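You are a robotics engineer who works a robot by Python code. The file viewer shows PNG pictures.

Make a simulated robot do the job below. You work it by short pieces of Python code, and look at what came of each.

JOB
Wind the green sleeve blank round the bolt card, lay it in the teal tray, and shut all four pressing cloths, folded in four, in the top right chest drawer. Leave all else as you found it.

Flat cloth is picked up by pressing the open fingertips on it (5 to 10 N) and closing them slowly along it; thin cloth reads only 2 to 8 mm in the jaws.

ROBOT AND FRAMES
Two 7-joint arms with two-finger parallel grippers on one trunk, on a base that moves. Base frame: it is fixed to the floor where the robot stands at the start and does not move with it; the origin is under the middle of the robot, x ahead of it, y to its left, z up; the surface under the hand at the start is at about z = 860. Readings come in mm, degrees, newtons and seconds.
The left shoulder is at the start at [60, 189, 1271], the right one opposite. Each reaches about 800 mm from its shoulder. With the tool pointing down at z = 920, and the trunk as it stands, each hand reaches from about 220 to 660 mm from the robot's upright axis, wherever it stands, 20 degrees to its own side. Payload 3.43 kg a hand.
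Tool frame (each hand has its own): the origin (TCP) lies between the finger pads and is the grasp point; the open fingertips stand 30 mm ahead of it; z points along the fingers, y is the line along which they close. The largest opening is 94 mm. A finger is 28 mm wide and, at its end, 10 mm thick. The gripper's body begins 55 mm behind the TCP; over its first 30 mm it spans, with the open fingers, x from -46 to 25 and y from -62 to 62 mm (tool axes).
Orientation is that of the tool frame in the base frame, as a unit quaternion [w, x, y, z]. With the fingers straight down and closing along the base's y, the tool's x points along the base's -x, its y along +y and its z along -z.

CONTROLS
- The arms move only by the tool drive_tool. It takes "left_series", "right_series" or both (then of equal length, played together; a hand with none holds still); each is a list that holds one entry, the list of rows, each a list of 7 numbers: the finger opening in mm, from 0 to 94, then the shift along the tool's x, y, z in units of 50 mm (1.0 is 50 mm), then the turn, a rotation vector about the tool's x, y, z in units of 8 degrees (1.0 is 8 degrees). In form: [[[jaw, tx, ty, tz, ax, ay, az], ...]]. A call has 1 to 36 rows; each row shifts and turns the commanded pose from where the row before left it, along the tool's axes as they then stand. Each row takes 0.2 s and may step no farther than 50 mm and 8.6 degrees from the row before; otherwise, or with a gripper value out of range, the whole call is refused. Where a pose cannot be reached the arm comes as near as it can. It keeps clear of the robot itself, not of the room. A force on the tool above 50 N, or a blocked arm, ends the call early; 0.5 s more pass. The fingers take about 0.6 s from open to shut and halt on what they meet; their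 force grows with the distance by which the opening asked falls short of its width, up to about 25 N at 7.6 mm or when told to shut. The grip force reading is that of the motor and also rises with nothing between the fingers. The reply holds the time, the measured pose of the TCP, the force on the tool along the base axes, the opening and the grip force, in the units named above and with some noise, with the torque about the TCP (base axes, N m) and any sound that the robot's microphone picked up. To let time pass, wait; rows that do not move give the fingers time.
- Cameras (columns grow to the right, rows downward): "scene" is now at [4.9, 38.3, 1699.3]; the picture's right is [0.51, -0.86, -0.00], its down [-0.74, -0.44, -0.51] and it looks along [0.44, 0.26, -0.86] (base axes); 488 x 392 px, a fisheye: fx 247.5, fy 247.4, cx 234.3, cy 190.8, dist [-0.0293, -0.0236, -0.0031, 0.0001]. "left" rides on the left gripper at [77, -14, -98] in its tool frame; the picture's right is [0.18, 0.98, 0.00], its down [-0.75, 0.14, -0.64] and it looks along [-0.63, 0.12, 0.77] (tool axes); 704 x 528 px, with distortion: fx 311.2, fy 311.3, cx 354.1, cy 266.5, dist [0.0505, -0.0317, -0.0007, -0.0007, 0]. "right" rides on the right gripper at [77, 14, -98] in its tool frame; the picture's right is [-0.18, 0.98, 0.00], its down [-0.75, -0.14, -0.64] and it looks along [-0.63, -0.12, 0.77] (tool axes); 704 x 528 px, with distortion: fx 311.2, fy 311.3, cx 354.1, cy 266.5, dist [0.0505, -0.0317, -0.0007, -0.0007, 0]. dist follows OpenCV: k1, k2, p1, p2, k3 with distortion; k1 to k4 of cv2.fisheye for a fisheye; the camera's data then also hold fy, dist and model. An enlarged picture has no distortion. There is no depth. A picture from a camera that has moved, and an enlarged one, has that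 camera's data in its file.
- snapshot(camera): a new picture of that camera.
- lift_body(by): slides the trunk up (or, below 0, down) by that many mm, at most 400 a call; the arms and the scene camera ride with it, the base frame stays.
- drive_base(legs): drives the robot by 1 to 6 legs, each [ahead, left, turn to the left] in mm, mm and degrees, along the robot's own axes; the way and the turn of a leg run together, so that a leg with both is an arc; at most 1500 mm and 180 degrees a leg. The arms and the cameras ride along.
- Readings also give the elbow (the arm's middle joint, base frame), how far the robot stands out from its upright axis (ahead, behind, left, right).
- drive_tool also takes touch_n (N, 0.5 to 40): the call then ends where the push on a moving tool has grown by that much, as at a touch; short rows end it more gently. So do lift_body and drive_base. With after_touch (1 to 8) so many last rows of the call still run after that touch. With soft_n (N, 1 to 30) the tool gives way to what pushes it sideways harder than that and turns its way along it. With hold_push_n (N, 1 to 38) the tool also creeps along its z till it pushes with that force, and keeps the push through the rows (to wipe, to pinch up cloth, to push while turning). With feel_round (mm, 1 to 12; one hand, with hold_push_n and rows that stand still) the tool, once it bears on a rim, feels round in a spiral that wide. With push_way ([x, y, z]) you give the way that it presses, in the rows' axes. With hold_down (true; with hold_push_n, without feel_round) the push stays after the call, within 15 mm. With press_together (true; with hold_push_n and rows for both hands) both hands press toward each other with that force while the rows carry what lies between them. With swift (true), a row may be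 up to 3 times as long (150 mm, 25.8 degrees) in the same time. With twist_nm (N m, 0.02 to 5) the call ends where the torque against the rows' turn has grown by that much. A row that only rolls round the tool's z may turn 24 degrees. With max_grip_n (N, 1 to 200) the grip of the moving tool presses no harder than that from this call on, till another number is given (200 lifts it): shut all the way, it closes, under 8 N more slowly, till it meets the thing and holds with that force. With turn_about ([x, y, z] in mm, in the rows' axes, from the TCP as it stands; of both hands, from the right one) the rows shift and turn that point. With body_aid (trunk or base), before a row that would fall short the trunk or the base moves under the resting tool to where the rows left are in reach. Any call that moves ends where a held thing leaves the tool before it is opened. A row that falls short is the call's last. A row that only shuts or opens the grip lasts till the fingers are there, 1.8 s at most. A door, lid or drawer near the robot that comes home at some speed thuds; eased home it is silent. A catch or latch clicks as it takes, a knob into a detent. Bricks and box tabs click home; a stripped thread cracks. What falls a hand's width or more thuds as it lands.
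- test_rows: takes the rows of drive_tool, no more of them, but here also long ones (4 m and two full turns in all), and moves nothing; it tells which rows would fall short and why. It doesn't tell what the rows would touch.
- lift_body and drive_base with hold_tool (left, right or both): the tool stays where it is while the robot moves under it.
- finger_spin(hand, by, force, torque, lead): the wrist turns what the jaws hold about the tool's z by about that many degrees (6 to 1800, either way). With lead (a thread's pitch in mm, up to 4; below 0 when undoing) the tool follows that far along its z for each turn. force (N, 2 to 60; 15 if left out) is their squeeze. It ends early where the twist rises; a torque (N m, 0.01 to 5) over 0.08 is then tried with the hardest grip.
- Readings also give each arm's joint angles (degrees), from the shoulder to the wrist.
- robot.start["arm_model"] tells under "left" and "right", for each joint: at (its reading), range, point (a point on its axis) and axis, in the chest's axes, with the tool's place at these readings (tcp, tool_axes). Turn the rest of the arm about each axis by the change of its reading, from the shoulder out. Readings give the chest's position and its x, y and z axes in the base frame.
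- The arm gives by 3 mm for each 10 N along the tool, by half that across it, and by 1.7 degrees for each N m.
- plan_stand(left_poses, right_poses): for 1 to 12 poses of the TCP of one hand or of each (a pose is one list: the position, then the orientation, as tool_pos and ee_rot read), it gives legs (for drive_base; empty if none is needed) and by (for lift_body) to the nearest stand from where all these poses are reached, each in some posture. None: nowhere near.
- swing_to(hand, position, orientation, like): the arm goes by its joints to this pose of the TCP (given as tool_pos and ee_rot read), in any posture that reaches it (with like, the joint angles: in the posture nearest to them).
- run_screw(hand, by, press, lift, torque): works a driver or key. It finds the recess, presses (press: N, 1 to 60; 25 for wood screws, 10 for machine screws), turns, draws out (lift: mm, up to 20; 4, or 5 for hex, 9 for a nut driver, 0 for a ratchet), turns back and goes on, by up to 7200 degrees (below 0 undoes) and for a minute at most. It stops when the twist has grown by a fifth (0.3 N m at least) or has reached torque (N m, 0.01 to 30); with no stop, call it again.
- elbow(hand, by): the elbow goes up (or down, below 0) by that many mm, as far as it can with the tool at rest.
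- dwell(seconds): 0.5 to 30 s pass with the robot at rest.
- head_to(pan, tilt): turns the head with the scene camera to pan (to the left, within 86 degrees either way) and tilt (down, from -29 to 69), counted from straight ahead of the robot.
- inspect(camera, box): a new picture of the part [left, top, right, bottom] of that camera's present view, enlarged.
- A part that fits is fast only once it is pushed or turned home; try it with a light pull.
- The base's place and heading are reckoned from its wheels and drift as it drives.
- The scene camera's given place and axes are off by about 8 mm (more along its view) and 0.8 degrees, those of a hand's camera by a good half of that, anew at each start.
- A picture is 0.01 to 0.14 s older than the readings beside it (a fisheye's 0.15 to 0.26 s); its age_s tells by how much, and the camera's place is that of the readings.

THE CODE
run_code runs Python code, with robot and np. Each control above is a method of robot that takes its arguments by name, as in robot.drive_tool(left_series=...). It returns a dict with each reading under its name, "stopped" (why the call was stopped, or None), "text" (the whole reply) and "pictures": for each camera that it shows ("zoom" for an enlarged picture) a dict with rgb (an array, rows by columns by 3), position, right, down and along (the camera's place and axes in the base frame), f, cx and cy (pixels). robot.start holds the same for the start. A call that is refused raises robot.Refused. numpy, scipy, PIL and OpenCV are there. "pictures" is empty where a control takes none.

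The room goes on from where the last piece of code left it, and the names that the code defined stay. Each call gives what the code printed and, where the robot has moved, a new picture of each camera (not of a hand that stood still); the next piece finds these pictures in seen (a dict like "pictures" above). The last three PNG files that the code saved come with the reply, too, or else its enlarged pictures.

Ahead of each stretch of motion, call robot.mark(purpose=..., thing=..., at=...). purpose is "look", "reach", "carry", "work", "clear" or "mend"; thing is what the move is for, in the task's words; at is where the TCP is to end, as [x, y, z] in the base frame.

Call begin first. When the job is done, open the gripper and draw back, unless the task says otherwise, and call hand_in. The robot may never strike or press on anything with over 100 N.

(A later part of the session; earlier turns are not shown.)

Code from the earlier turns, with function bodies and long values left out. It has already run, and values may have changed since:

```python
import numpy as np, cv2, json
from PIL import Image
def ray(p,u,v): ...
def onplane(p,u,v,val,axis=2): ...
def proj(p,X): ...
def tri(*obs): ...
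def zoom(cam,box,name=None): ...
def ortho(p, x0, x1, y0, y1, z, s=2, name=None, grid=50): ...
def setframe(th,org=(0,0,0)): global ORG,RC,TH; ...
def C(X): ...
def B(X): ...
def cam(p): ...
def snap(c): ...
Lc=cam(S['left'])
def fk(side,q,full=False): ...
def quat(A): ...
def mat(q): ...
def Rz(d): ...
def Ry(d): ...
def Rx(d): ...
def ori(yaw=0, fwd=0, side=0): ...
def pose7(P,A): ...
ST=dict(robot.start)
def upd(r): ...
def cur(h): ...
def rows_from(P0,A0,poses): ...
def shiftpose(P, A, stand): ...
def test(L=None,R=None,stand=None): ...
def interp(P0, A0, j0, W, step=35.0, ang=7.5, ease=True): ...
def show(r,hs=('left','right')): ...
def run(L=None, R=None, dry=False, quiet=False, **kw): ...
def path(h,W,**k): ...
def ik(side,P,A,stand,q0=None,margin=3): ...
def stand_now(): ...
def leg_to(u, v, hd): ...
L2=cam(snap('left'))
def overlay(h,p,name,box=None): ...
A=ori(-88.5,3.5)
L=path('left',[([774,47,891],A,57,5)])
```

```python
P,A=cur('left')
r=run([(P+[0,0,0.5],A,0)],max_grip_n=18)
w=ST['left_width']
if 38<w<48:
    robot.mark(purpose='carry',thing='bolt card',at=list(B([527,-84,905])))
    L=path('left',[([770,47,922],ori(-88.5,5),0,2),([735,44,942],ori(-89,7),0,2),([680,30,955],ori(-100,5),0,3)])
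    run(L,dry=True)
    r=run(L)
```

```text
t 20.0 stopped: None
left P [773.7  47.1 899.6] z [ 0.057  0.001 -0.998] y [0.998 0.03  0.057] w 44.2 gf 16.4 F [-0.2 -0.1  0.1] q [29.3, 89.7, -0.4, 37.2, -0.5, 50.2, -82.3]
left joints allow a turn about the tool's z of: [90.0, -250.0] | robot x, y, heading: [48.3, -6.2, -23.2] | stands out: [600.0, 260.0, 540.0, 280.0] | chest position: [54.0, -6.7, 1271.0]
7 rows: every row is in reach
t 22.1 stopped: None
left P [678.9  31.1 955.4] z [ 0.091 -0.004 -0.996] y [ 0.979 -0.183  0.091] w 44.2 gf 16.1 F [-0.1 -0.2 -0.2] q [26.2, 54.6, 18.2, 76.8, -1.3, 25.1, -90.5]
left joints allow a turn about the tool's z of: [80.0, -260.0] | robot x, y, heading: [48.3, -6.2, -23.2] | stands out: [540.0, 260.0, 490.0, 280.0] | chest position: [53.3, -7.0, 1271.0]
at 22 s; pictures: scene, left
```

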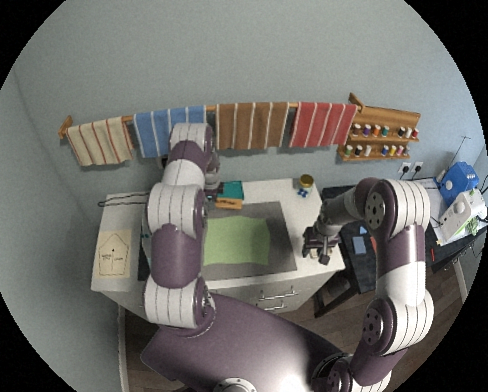

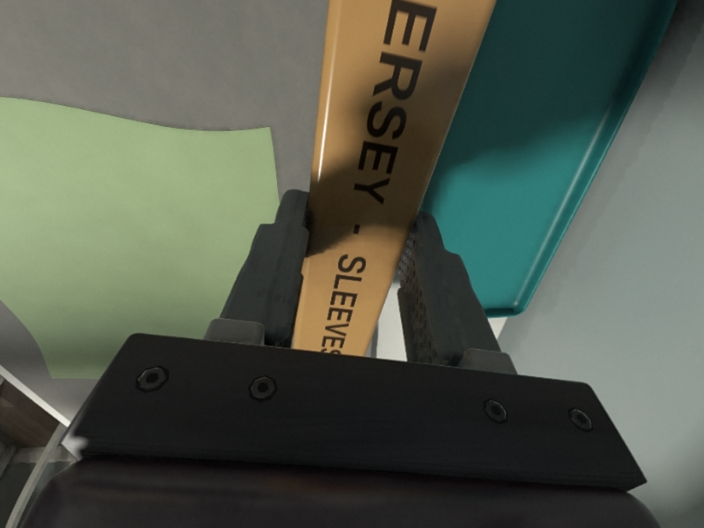

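```python
def greenmask(im):
    im=im.astype(float);return ((im[...,1]-im[...,2])/(im[...,1]+5)>0.16)&(im[...,1]>im[...,0]*1.04)&(im[...,0]>im[...,2])
R2=cam(snap('right'));L4=cam(snap('left'))
ims=[]
for p in (Lc,L2,R2,L4):
    im=ortho(p,400,680,-210,110,875,1.5,None,0);m=greenmask(im)
    s=''
    for u in (440,470,500,530,560,590,615):
        c=np.where(m[int((680-u)*1.5)])[0]
        s+=f' {u}:({110-c.min()/1.5:.0f},{110-c.max()/1.5:.0f})' if len(c) else ''
    print(s);s=''
    for v in (50,0,-50,-85,-120,-145):
        c=np.where(m[:,int((110-v)*1.5)])[0]
        s+=f' {v}:({680-c.max()/1.5:.0f},{680-c.min()/1.5:.0f})' if len(c) else ''
    print('   ',s)
    ims.append(ortho(p,400,680,-210,110,875,1.5,None,20))
Image.fromarray(np.vstack([np.hstack(ims[:2]),np.hstack(ims[2:])])).save('a.png')
```

```text
440:(83,-155) 470:(81,-163) 500:(78,-173) 530:(75,-180) 560:(69,-182) 590:(61,-179) 615:(58,-178)
     50:(447,646) 0:(443,645) -50:(439,557) -85:(438,571) -120:(428,605) -145:(419,623)
 440:(-46,-154) 470:(19,-163) 500:(79,-173) 530:(75,-179) 560:(69,-181) 590:(62,-179) 615:(59,-177)
     50:(485,646) 0:(461,645) -50:(440,651) -85:(439,645) -120:(429,632) -145:(419,626)
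 440:(-87,-146) 470:(-9,-153) 500:(1,-162) 530:(11,-169) 560:(21,-171) 590:(31,-169) 615:(39,-166)
     0:(497,645) -50:(443,651) -85:(441,642) -120:(431,631) -145:(427,627)
 440:(110,-157) 470:(1,-136) 500:(47,-103) 530:(74,-107) 560:(67,-103) 590:(59,-63) 615:(57,-18)
     50:(502,641) 0:(469,633) -50:(436,597) -85:(433,577) -120:(424,485) -145:(415,462)
at 22 s; pictures: a.png
```

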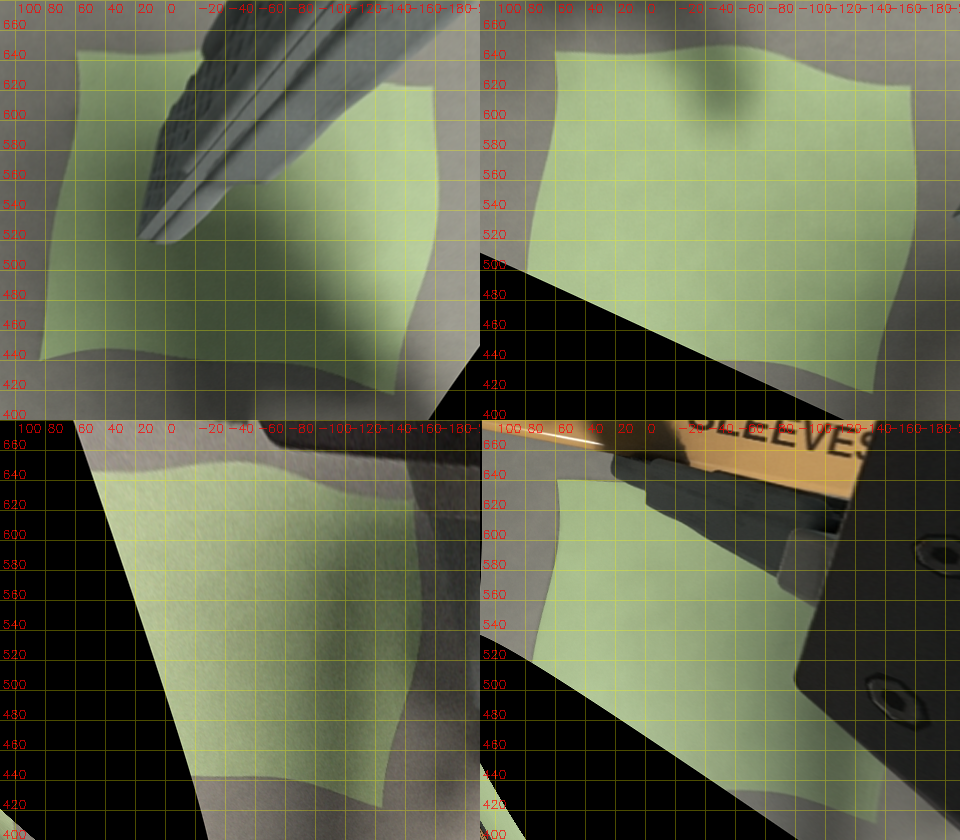

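```python
A=ori(-187)
L=path('left',[([560,-65,945],ori(-172,0),0,10),([534,-84,918],A,0,3)])
t=run(L,dry=True)
if 'short' not in t:
    r=run(L)
    r=run(path('left',[([534,-84,897],A,0,7)]),touch_n=2.5)
```

```text
13 rows: every row is in reach
t 26.0 stopped: None
left P [535.2 -86.2 918.7] z [-0.006  0.001 -1.   ] y [-0.115 -0.993 -0.   ] w 44.2 gf 16.5 F [-0.3 -0.3 -0.2] q [5.2, 48.4, 28.2, 89.8, 0.4, 13.8, -157.2]
left joints allow a turn about the tool's z of: [10.0, -330.0] | robot x, y, heading: [48.3, -6.2, -23.2] | stands out: [520.0, 260.0, 300.0, 280.0] | chest position: [53.3, -7.4, 1271.0]
t 27.6 stopped: stopped in row 6 (left hand): the force on the tool changed by as much as was asked; the commanded pose now lies on the row's line, as far along as the tool got
left P [535.3 -84.  906. ] z [ 0.004 -0.001 -1.   ] y [-0.121 -0.993  0.   ] w 44.2 gf 16.2 F [-0.1  0.4  0.9] q [5.4, 50.1, 28.8, 88.7, -0.4, 12.0, -156.9]
left joints allow a turn about the tool's z of: [10.0, -330.0] | robot x, y, heading: [48.3, -6.2, -23.2] | stands out: [520.0, 260.0, 300.0, 280.0] | chest position: [53.2, -7.3, 1271.0] | stopped in row 6 (left hand): the force on the tool changed by as much as was asked; the commanded pose now lies on the row's line, as far along as the tool got
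at 28 s; pictures: scene, left
```

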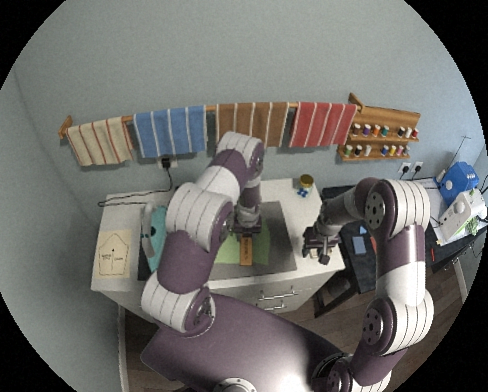

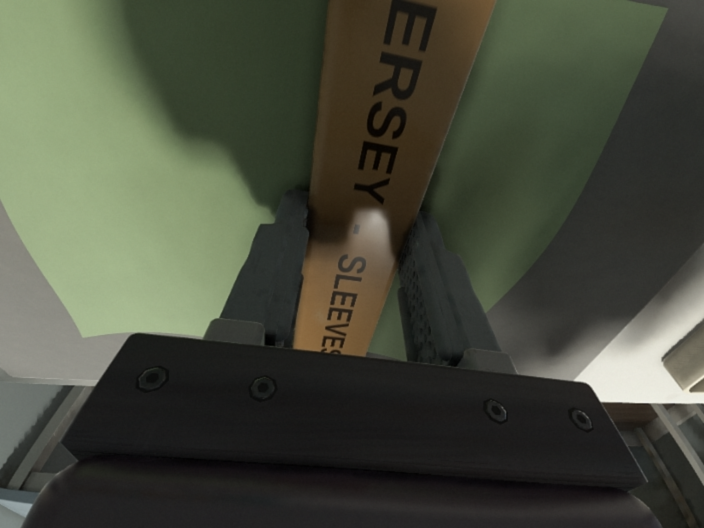

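```python
robot.mark(purpose='reach',thing='short flap of the green sleeve blank',at=list(B([596,-161,906])))
P,A=cur('left')
AL=ori(-187);AR=ori(-7)
L=path('left',[(P+[0,0,1],A,56,1),(P+[0,0,30],A,56,2),([585,-135,945],AL,40,3),([597,-161,925],AL,32,3)])
R=path('right',[([395,-250,1010],AR,36,3),([430,-170,955],AR,32,3),([449,-139,925],AR,32,3)])
t=run(L,R,dry=True)
if 'short' not in t:
    r=run(L,R,max_grip_n=200)
    pl=cam(snap('left'));pr=cam(snap('right'))
    Image.fromarray(np.hstack([ortho(pl,400,680,-220,-40,875,2.5,None,20),ortho(pr,400,680,-220,-40,875,2.5,None,20)])).save('a.png')
```

```text
9 rows: every row is in reach
t 30.4 stopped: None
left P [ 596.5 -161.   924.9] z [-0.002  0.002 -1.   ] y [-0.121 -0.993 -0.002] w 32.2 gf 0.0 F [0.  0.  0.2] q [0.8, 60.7, 17.9, 70.4, -0.2, 31.0, -152.6]
right P [ 449.1 -139.4  924.8] z [-0.002 -0.002 -1.   ] y [ 0.123  0.992 -0.002] w 33.0 gf 0.0 F [ 0.   0.6 -0.1] q [-43.5, 59.6, 18.7, 72.1, -0.3, 29.5, 15.8]
left joints allow a turn about the tool's z of: [20.0, -320.0] | right joints allow a turn about the tool's z of: [150.0, -180.0] | robot x, y, heading: [48.3, -6.2, -23.2] | stands out: [620.0, 260.0, 270.0, 280.0] | chest position: [53.8, -7.0, 1271.0]
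at 30 s; pictures: scene, right, left, a.png
```

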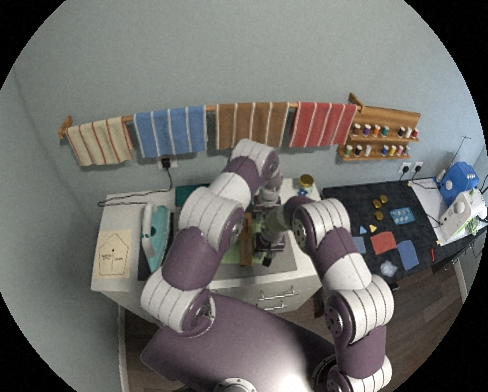

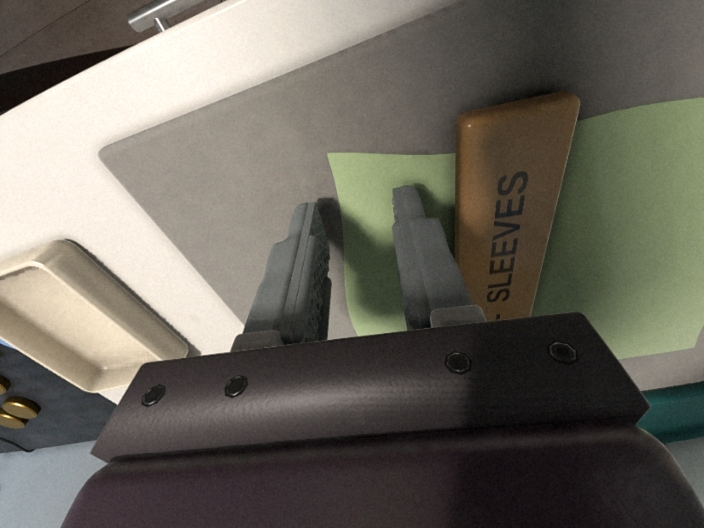

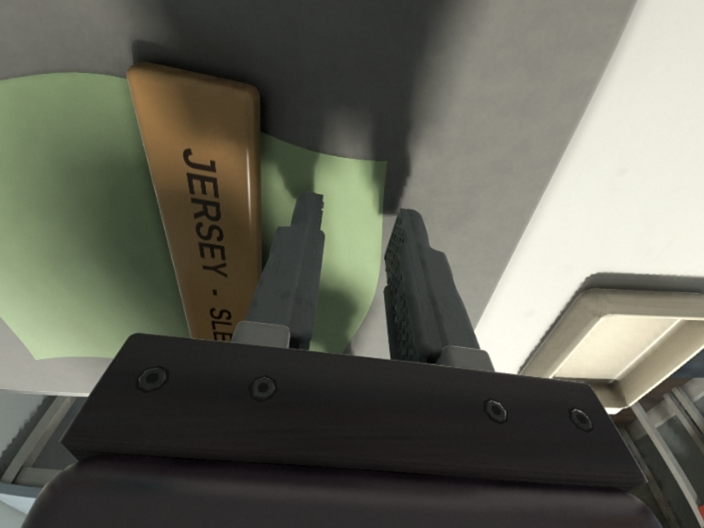

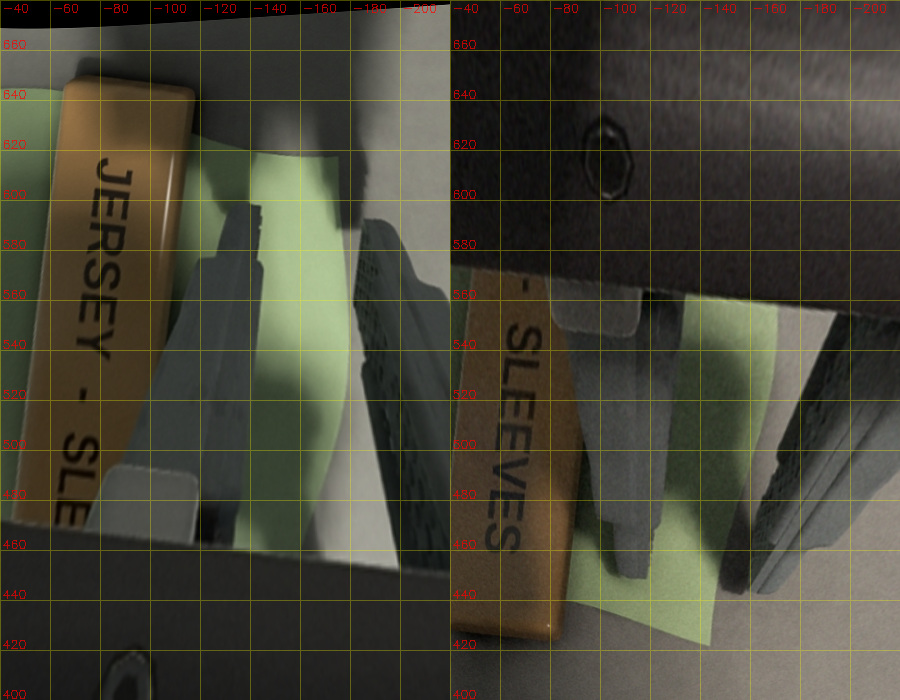

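```python
r=run(path('left',[([596,-157.5,908],AL,32,3)]),path('right',[([450,-131,908],AR,32,3)]))
def still(h,jaws):
    P,A=cur(h);return [(P,A,j) for j in jaws]
r=run(still('left',[32]*3),still('right',[32]*3),hold_push_n=6)
print(r['text'])
```

```text
t 31.6 stopped: None
left P [ 595.8 -157.9  907.7] z [-0.004  0.003 -1.   ] y [-0.121 -0.993 -0.002] w 32.2 gf 0.1 F [-0.1 -0.2  0.1] q [1.2, 63.1, 18.3, 69.0, -0.2, 29.6, -152.9]
right P [ 450.4 -131.1  908.9] z [-0.002 -0.002 -1.   ] y [ 0.123  0.992 -0.002] w 33.0 gf 0.1 F [-0.3  0.4  0. ] q [-44.5, 62.7, 18.4, 69.7, -0.3, 29.2, 16.8]
left joints allow a turn about the tool's z of: [20.0, -320.0] | right joints allow a turn about the tool's z of: [150.0, -180.0] | robot x, y, heading: [48.3, -6.2, -23.2] | stands out: [610.0, 260.0, 280.0, 280.0] | chest position: [53.6, -7.0, 1271.0]
t 32.8 stopped: None
left P [ 596.  -157.8  906. ] z [-0.001  0.004 -1.   ] y [-0.121 -0.993 -0.004] w 32.0 gf 0.1 F [-1.4  3.   8.2] q [1.2, 63.9, 18.0, 68.3, -0.3, 29.9, -152.7]
right P [ 450.3 -130.9  907.1] z [ 0.008  0.001 -1.   ] y [0.121 0.993 0.002] w 31.5 gf 0.2 F [ 0.2 -1.3  6.9] q [-44.3, 62.9, 18.6, 69.5, 0.0, 28.5, 16.3]
left joints allow a turn about the tool's z of: [20.0, -320.0] | right joints allow a turn about the tool's z of: [150.0, -180.0] | robot x, y, heading: [48.3, -6.2, -23.2] | stands out: [610.0, 260.0, 280.0, 280.0] | chest position: [52.1, -6.6, 1271.1]
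clock: 32.8
left_tool_pos: [615.8, -30.4, 906.0]
left_ee_rot: [-0.002, 0.999, 0.044, -0.001]
left_force: [-2.0, 2.6, 8.2]
left_mean force: [-1.02, 1.34, 4.92]
left_torque: [0.04, 0.03, -0.02]
left_width: 32.0
left_finger_force: 0.1
left_joint angles: [1.2, 63.9, 18.0, 68.3, -0.3, 29.9, -152.7]
left_elbow: [461.9, 29.9, 1328.9]
right_tool_pos: [467.7, -34.4, 907.1]
right_ee_rot: [0.004, -0.044, 0.999, 0.001]
right_force: [0.5, -1.2, 6.9]
right_mean force: [-0.03, -0.46, 4.65]
right_torque: [0.07, -0.03, 0.0]
right_width: 31.5
right_finger_force: 0.2
right_joint angles: [-44.3, 62.9, 18.6, 69.5, 0.0, 28.5, 16.3]
right_elbow: [315.2, -94.4, 1333.0]
left joints allow a turn about the tool's z of: [20.0, -320.0]
right joints allow a turn about the tool's z of: [150.0, -180.0]
trunk travel left (down, up): [-843.0, 147.0]
robot x, y, heading: [48.3, -6.2, -23.2]
stands out: [610.0, 260.0, 280.0, 280.0]
chest position: [52.1, -6.6, 1271.1]
chest axes: [[0.9204, -0.3911, -0.0007], [0.3911, 0.9204, -0.0008], [0.0009, 0.0005, 1.0]]
head pan, tilt: [30.1, 49.9]
at 33 s; pictures: scene, right, left
```

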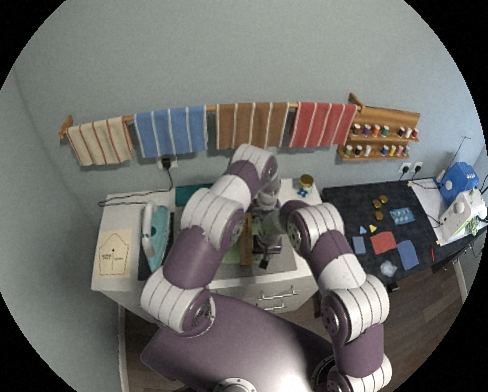

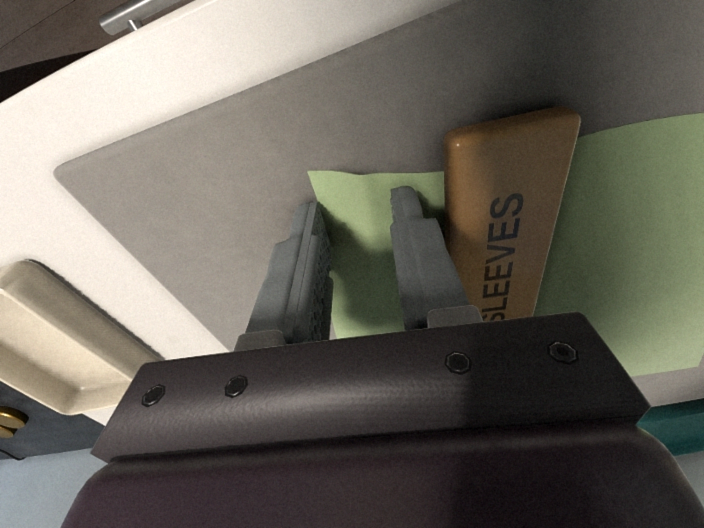

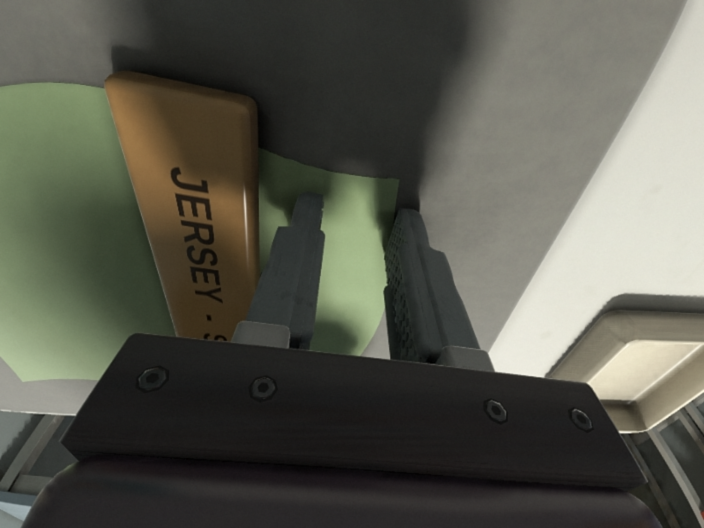

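```python
J=[28,24,20,16,12,6,0,0]
r=run(still('left',J),still('right',J),hold_push_n=6)
zoom('left',[250,120,470,300],'a.png');zoom('right',[250,120,470,300],'b.png');
```

```text
t 40.6 stopped: None
left P [ 596.2 -157.6  906.2] z [-0.001 -0.006 -1.   ] y [-0.125 -0.992  0.006] w 2.2 gf 25.4 F [0.6 1.  3.9] q [1.4, 63.5, 18.4, 68.7, 0.6, 29.3, -154.1]
right P [ 450.6 -131.   907.1] z [ 0.002 -0.    -1.   ] y [ 0.119  0.993 -0.   ] w 6.2 gf 2.9 F [-0.6 -0.7  6.6] q [-44.4, 63.0, 18.5, 69.3, -0.1, 29.0, 16.3]
left joints allow a turn about the tool's z of: [20.0, -320.0] | right joints allow a turn about the tool's z of: [150.0, -180.0] | robot x, y, heading: [48.3, -6.2, -23.2] | stands out: [610.0, 260.0, 280.0, 280.0] | chest position: [52.5, -7.2, 1271.1]
at 41 s; pictures: scene, right, left, a.png, b.png
```

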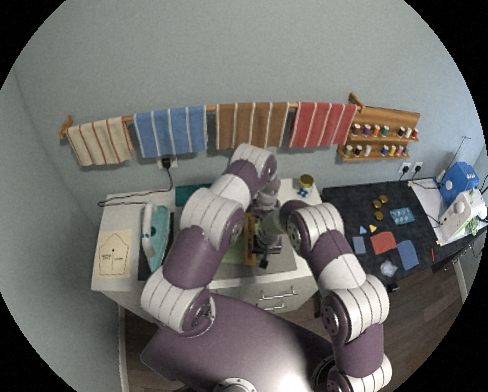

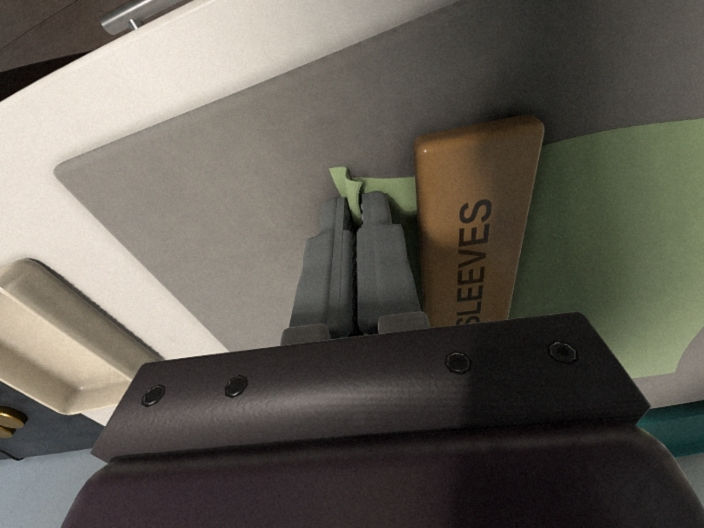

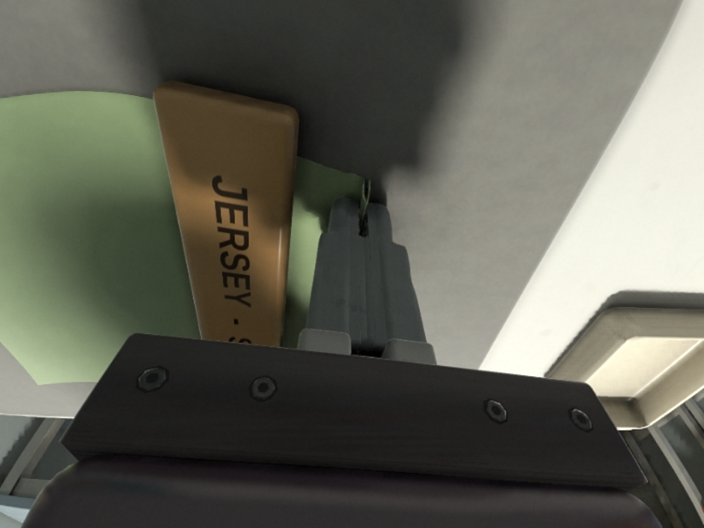

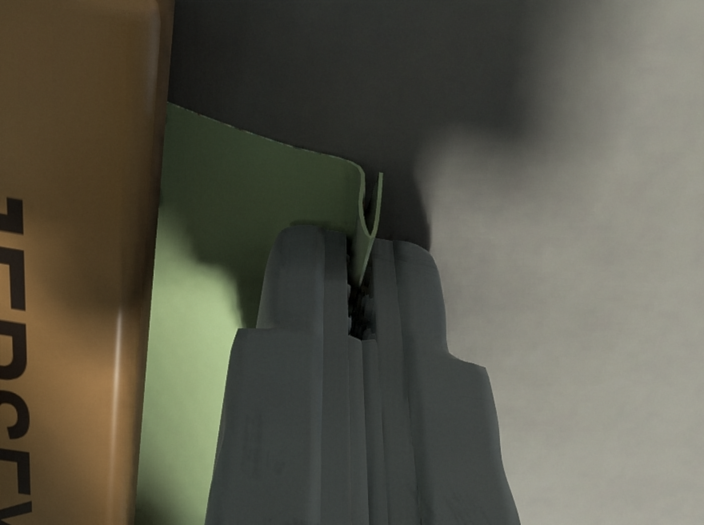

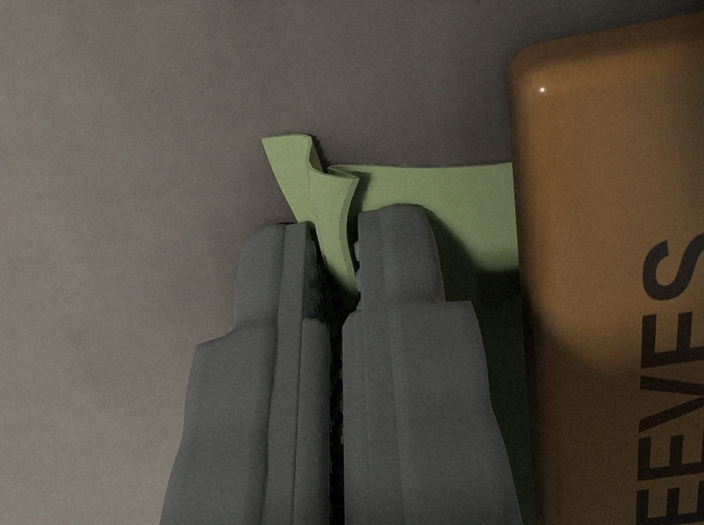

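```python
robot.mark(purpose='work',thing='fold the short flap of the blank over the bolt card',at=list(B([590,-100,925])))
def rel(h,d,A=None,j=0,n=2):
    P,A0=cur(h);return (P+np.array(d,float),A0 if A is None else A,j,n)
n_=np.array([np.sin(np.radians(7)),np.cos(np.radians(7)),0]);Z=np.array([0,0,1.])
PL0=cur('left')[0];PR0=cur('right')[0]
r=run(path('left',[rel('left',[0,0,0],n=1),(PL0+n_*6+Z*14,AL,0,2)]),path('right',[rel('right',[0,0,0],n=1),(PR0+n_*6+Z*14,AR,0,2)]))
pl=cam(snap('left'));pr=cam(snap('right'))
Image.fromarray(np.hstack([ortho(pl,400,680,-220,-40,888,2.5,None,20),ortho(pr,400,680,-220,-40,888,2.5,None,20)])).save('a.png')
```

```text
t 41.8 stopped: None
left P [ 596.5 -151.7  917.4] z [-0.004  0.003 -1.   ] y [-0.125 -0.992 -0.002] w 2.2 gf 25.0 F [-0.2 -0.3  0.2] q [1.8, 60.9, 18.8, 70.7, -0.2, 29.6, -153.8]
right P [ 450.9 -125.4  918.3] z [-0.002  0.    -1.   ] y [0.121 0.993 0.   ] w 2.0 gf 24.8 F [ 0.2  0.3 -0.8] q [-45.1, 61.3, 18.4, 70.3, -0.1, 29.9, 17.1]
left joints allow a turn about the tool's z of: [10.0, -320.0] | right joints allow a turn about the tool's z of: [150.0, -190.0] | robot x, y, heading: [48.3, -6.2, -23.2] | stands out: [610.0, 260.0, 280.0, 280.0] | chest position: [53.7, -7.1, 1271.0]
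at 42 s; pictures: scene, right, left, a.png
```

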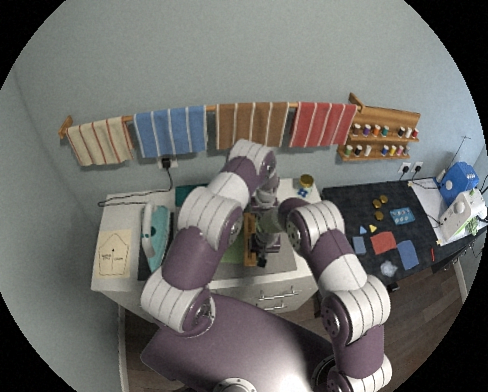

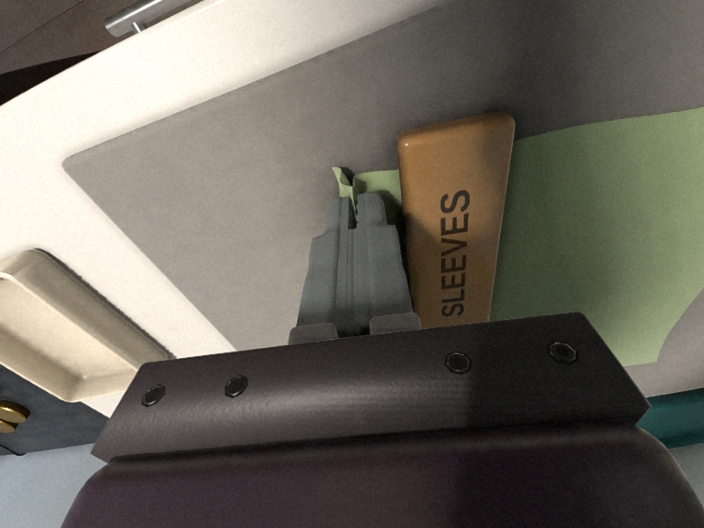

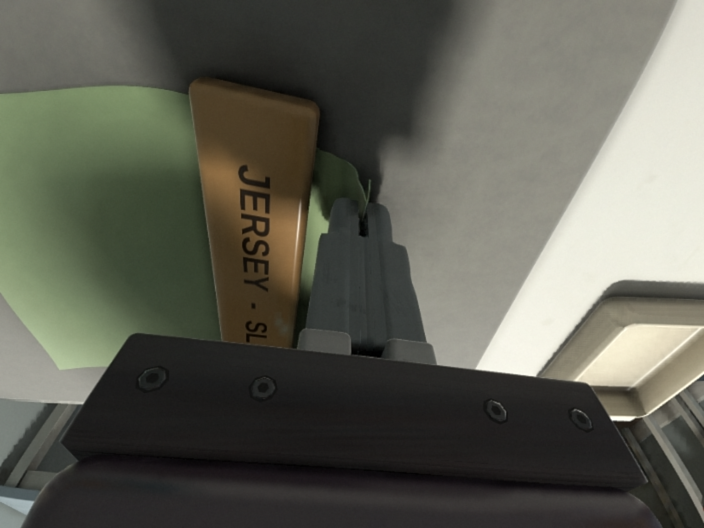

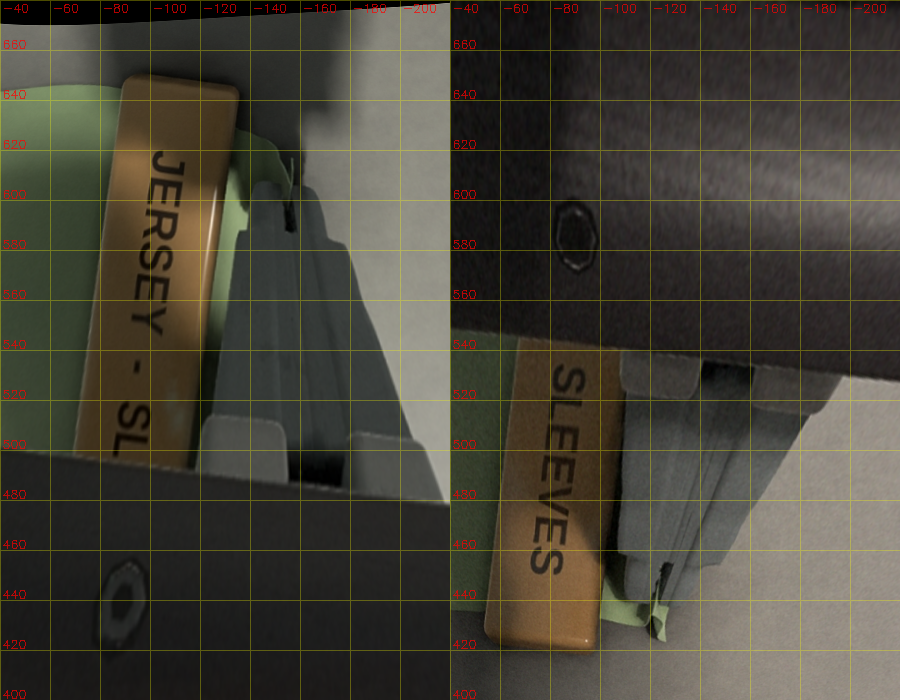

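```python
arc=[(11,21),(21,26),(34,24),(43.5,16)]
L=path('left',[(PL0+n_*a+Z*b,AL,0,1) for a,b in arc]);R=path('right',[(PR0+n_*a+Z*b,AR,0,1) for a,b in arc])
r=run(L,R)
zoom('left',[230,100,490,310],'a.png');zoom('right',[230,100,490,310],'b.png');
```

```text
t 43.2 stopped: None
left P [ 601.4 -114.5  923. ] z [ 0.005  0.003 -1.   ] y [-0.117 -0.993 -0.004] w 2.2 gf 24.9 F [-0.2 -0.2  0.9] q [6.0, 57.3, 21.0, 75.0, -0.6, 26.5, -157.2]
right P [456.2 -88.3 925. ] z [ 0.  0. -1.] y [0.129 0.992 0.   ] w 2.0 gf 25.1 F [-0.2 -1.1  4. ] q [-49.4, 62.7, 16.7, 67.5, -0.2, 32.9, 21.9]
left joints allow a turn about the tool's z of: [10.0, -330.0] | right joints allow a turn about the tool's z of: [150.0, -190.0] | robot x, y, heading: [48.3, -6.2, -23.2] | stands out: [590.0, 260.0, 310.0, 280.0] | chest position: [53.1, -7.1, 1271.2]
at 43 s; pictures: scene, right, left, a.png, b.png
```

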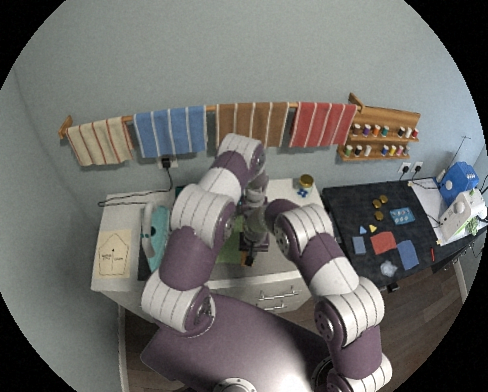

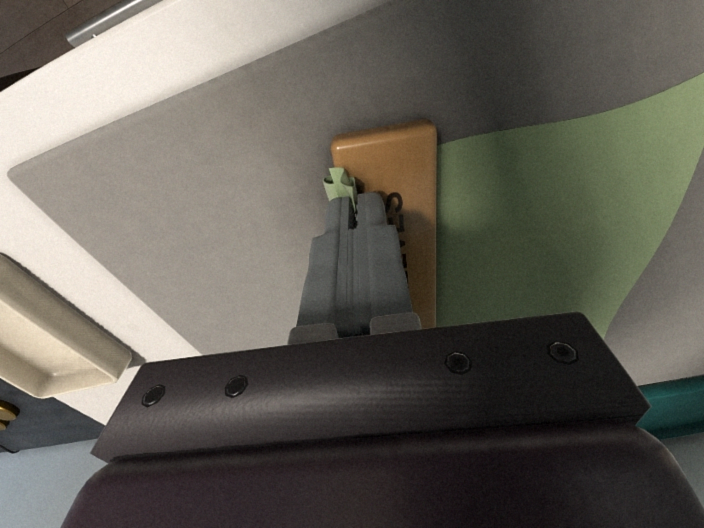

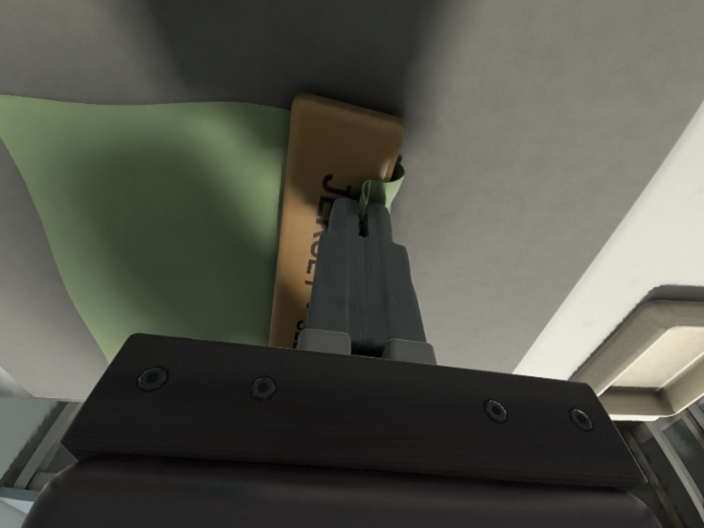

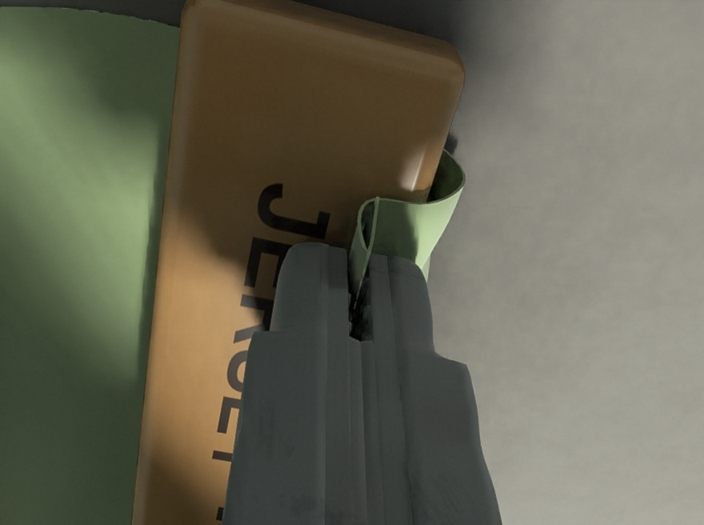

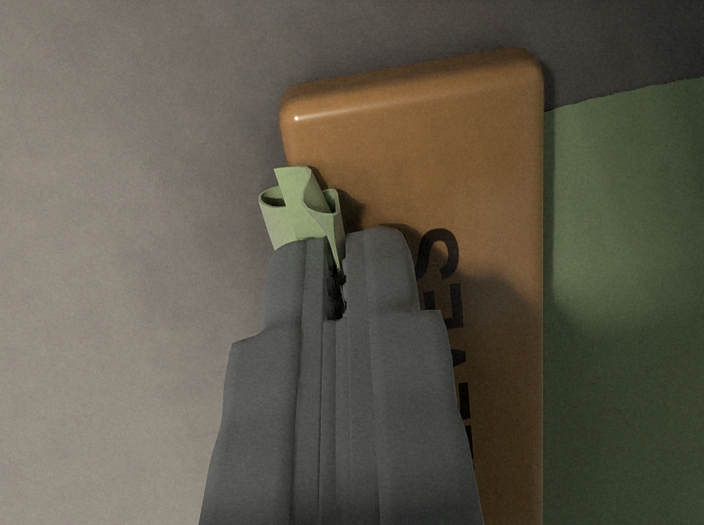

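```python
PL1=cur('left')[0];PR1=cur('right')[0]
L=path('left',[(PL1+n_*2+Z*1.5,AL,14,1),(PL1+n_*12+Z*1.5,AL,26,2)]);R=path('right',[(PR1+n_*2+Z*2,AR,14,1),(PR1+n_*12+Z*2,AR,26,2)])
r=run(L,R)
zoom('left',[230,100,490,310],'a.png');zoom('right',[230,100,490,310],'b.png');
```

```text
t 44.3 stopped: None
left P [ 603.  -102.2  923.9] z [ 0.001 -0.004 -1.   ] y [-0.125 -0.992  0.004] w 26.2 gf 0.1 F [-0.2  0.2  0.1] q [7.7, 56.3, 21.6, 76.1, 0.3, 25.7, -160.1]
right P [457.6 -76.2 925.6] z [ 0.002  0.002 -1.   ] y [0.121 0.993 0.002] w 26.0 gf 0.0 F [ 0.   0.  -0.5] q [-50.6, 63.3, 16.3, 66.7, 0.1, 33.5, 22.5]
left joints allow a turn about the tool's z of: [10.0, -330.0] | right joints allow a turn about the tool's z of: [150.0, -190.0] | robot x, y, heading: [48.3, -6.2, -23.2] | stands out: [590.0, 260.0, 320.0, 280.0] | chest position: [53.8, -6.5, 1270.8]
at 44 s; pictures: scene, right, left, a.png, b.png
```

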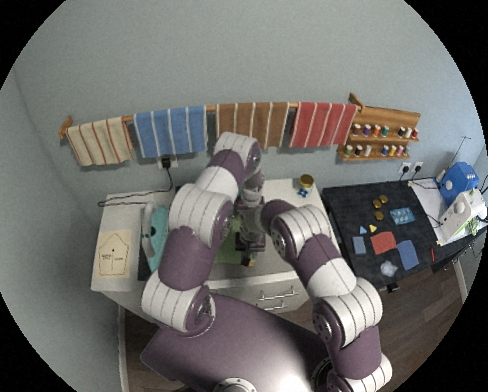

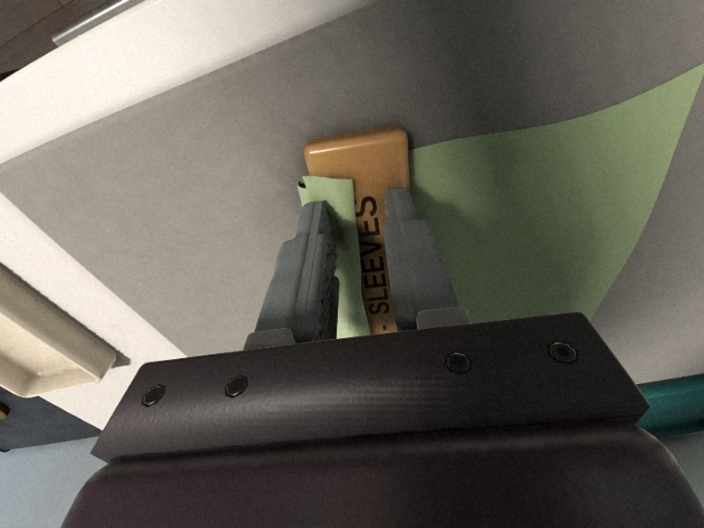

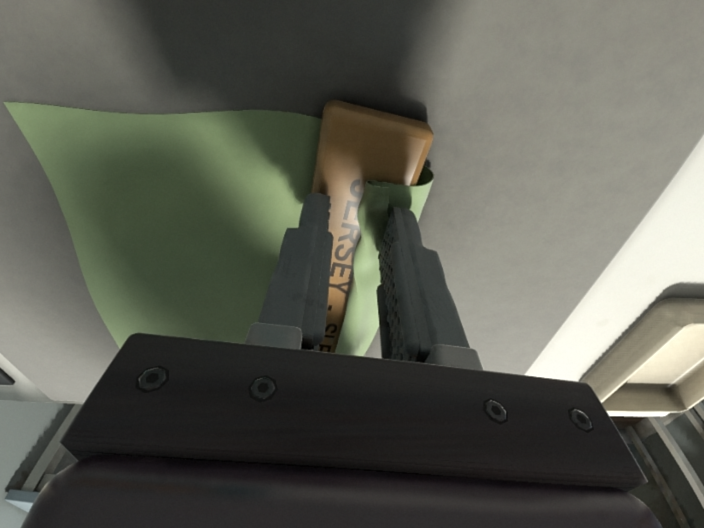

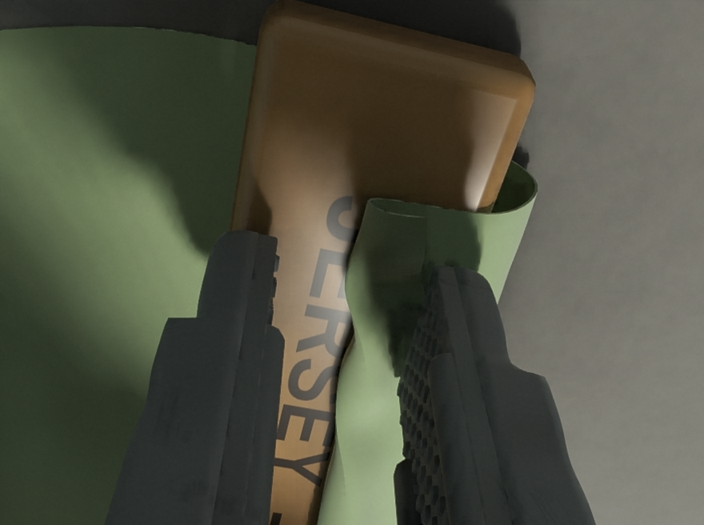

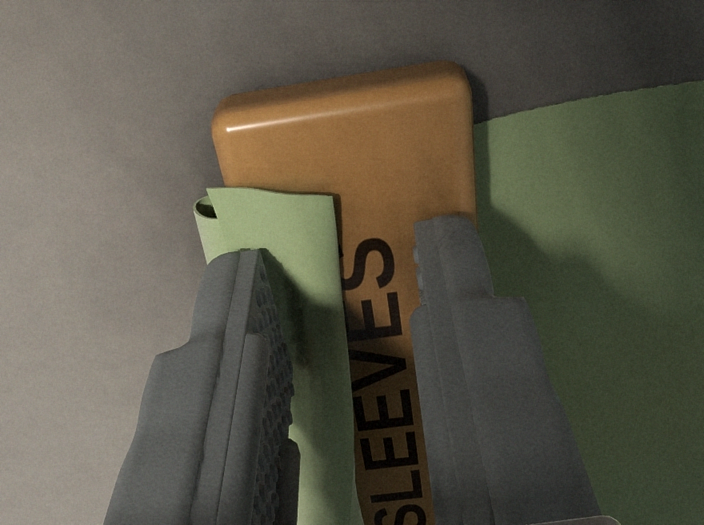

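```python
PL2=cur('left')[0];PR2=cur('right')[0]
def sweep(P,A,d,n,j,pre=2): return [(P,A,j)]*pre+[(P+d*(i+1)/n,A,j) for i in range(n)]
r=run(sweep(PL2,cur('left')[1],n_*16,5,26),sweep(PR2,cur('right')[1],n_*16,5,26),hold_push_n=1.5)
zoom('left',[230,100,490,310],'a.png');zoom('right',[230,100,490,310],'b.png');
```

```text
t 46.0 stopped: None
left P [604.8 -86.4 921.3] z [-0.001 -0.006 -1.   ] y [-0.125 -0.992  0.006] w 26.2 gf 0.8 F [-0.3 -0.3  0.9] q [9.6, 56.0, 22.2, 76.9, 0.5, 24.7, -162.2]
right P [458.8 -60.1 922.7] z [ 0.002 -0.    -1.   ] y [ 0.121  0.993 -0.   ] w 26.2 gf 0.1 F [ 0.3 -0.4  1.3] q [-52.4, 64.9, 15.4, 64.7, -0.1, 34.8, 24.4]
left joints allow a turn about the tool's z of: [10.0, -330.0] | right joints allow a turn about the tool's z of: [140.0, -190.0] | robot x, y, heading: [48.3, -6.2, -23.2] | stands out: [580.0, 260.0, 340.0, 280.0] | chest position: [53.6, -6.6, 1270.8]
at 46 s; pictures: scene, right, left, a.png, b.png
```

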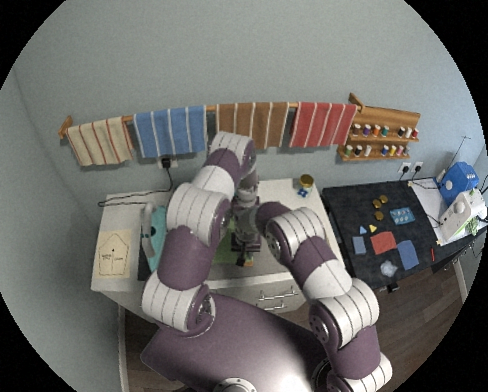

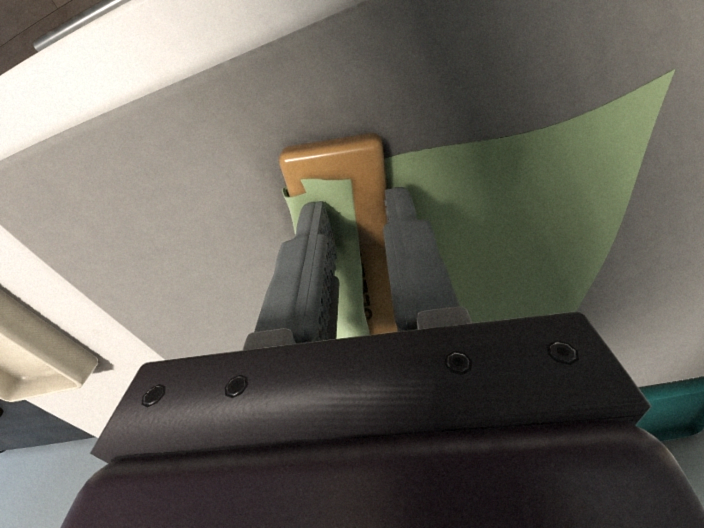

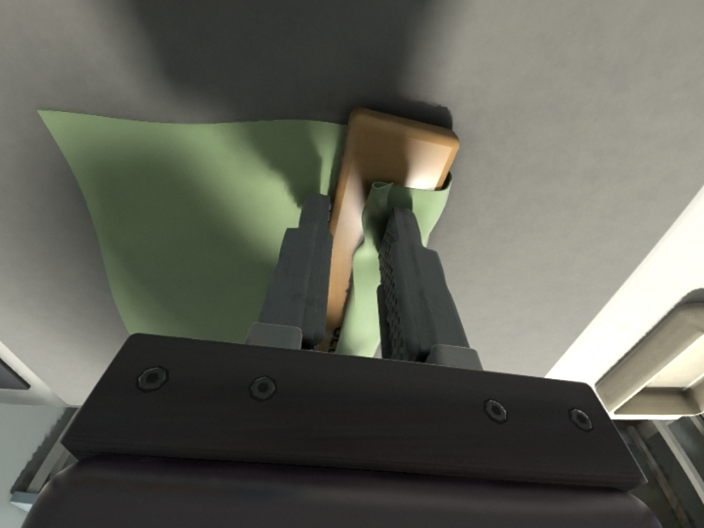

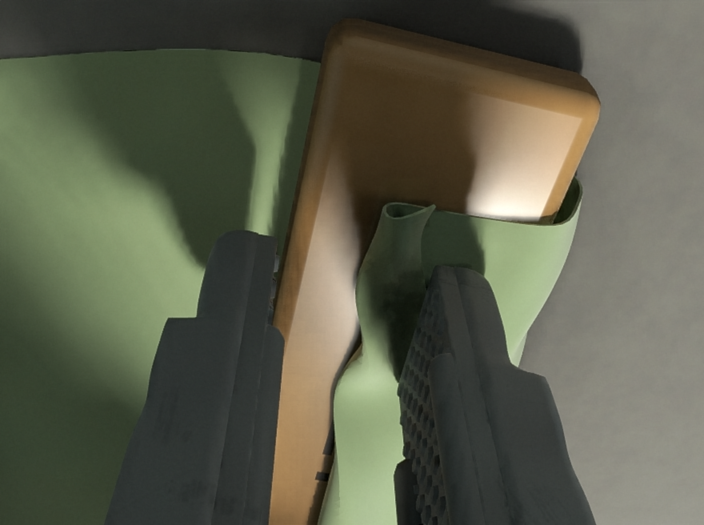

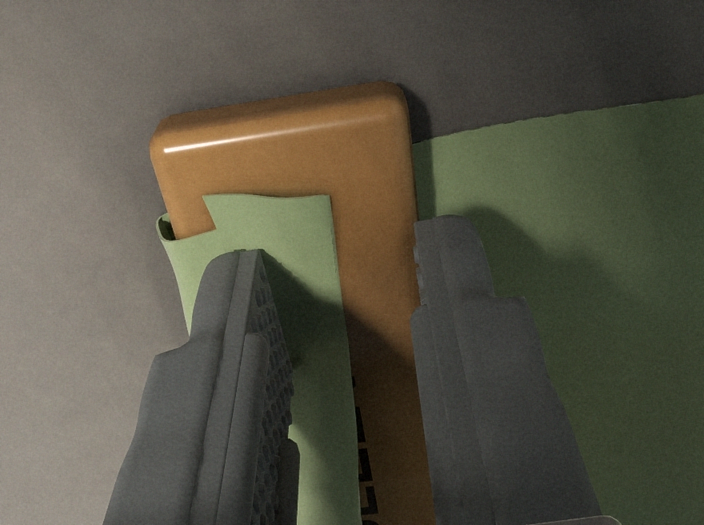

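```python
r=run(L=still('left',[26]*3),hold_push_n=9,hold_down=True)
P,A=cur('right')
r=run(R=sweep(P,A,n_*16,5,26,1),hold_push_n=1.5)
zoom('left',[230,100,490,360],'a.png');zoom('right',[230,100,490,360],'b.png');
```

```text
t 46.9 stopped: None
left P [604.7 -87.1 920.7] z [ 0.003 -0.007 -1.   ] y [-0.125 -0.992  0.006] w 26.0 gf 0.1 F [-0.3  0.5 10.5] q [9.6, 56.2, 22.2, 76.7, 0.7, 24.5, -162.5]
left joints allow a turn about the tool's z of: [10.0, -330.0] | robot x, y, heading: [48.3, -6.2, -23.2] | stands out: [580.0, 260.0, 340.0, 280.0] | chest position: [52.5, -6.6, 1271.0]
t 48.4 stopped: None
right P [460.9 -44.9 923.1] z [ 0.002 -0.    -1.   ] y [ 0.121  0.993 -0.   ] w 26.2 gf 0.9 F [ 0.2 -0.6  2. ] q [-54.0, 66.6, 14.3, 62.6, -0.1, 36.4, 25.9]
right joints allow a turn about the tool's z of: [140.0, -190.0] | robot x, y, heading: [48.3, -6.2, -23.2] | stands out: [580.0, 260.0, 340.0, 280.0] | chest position: [52.4, -6.5, 1270.9]
at 48 s; pictures: scene, right, a.png, b.png
```

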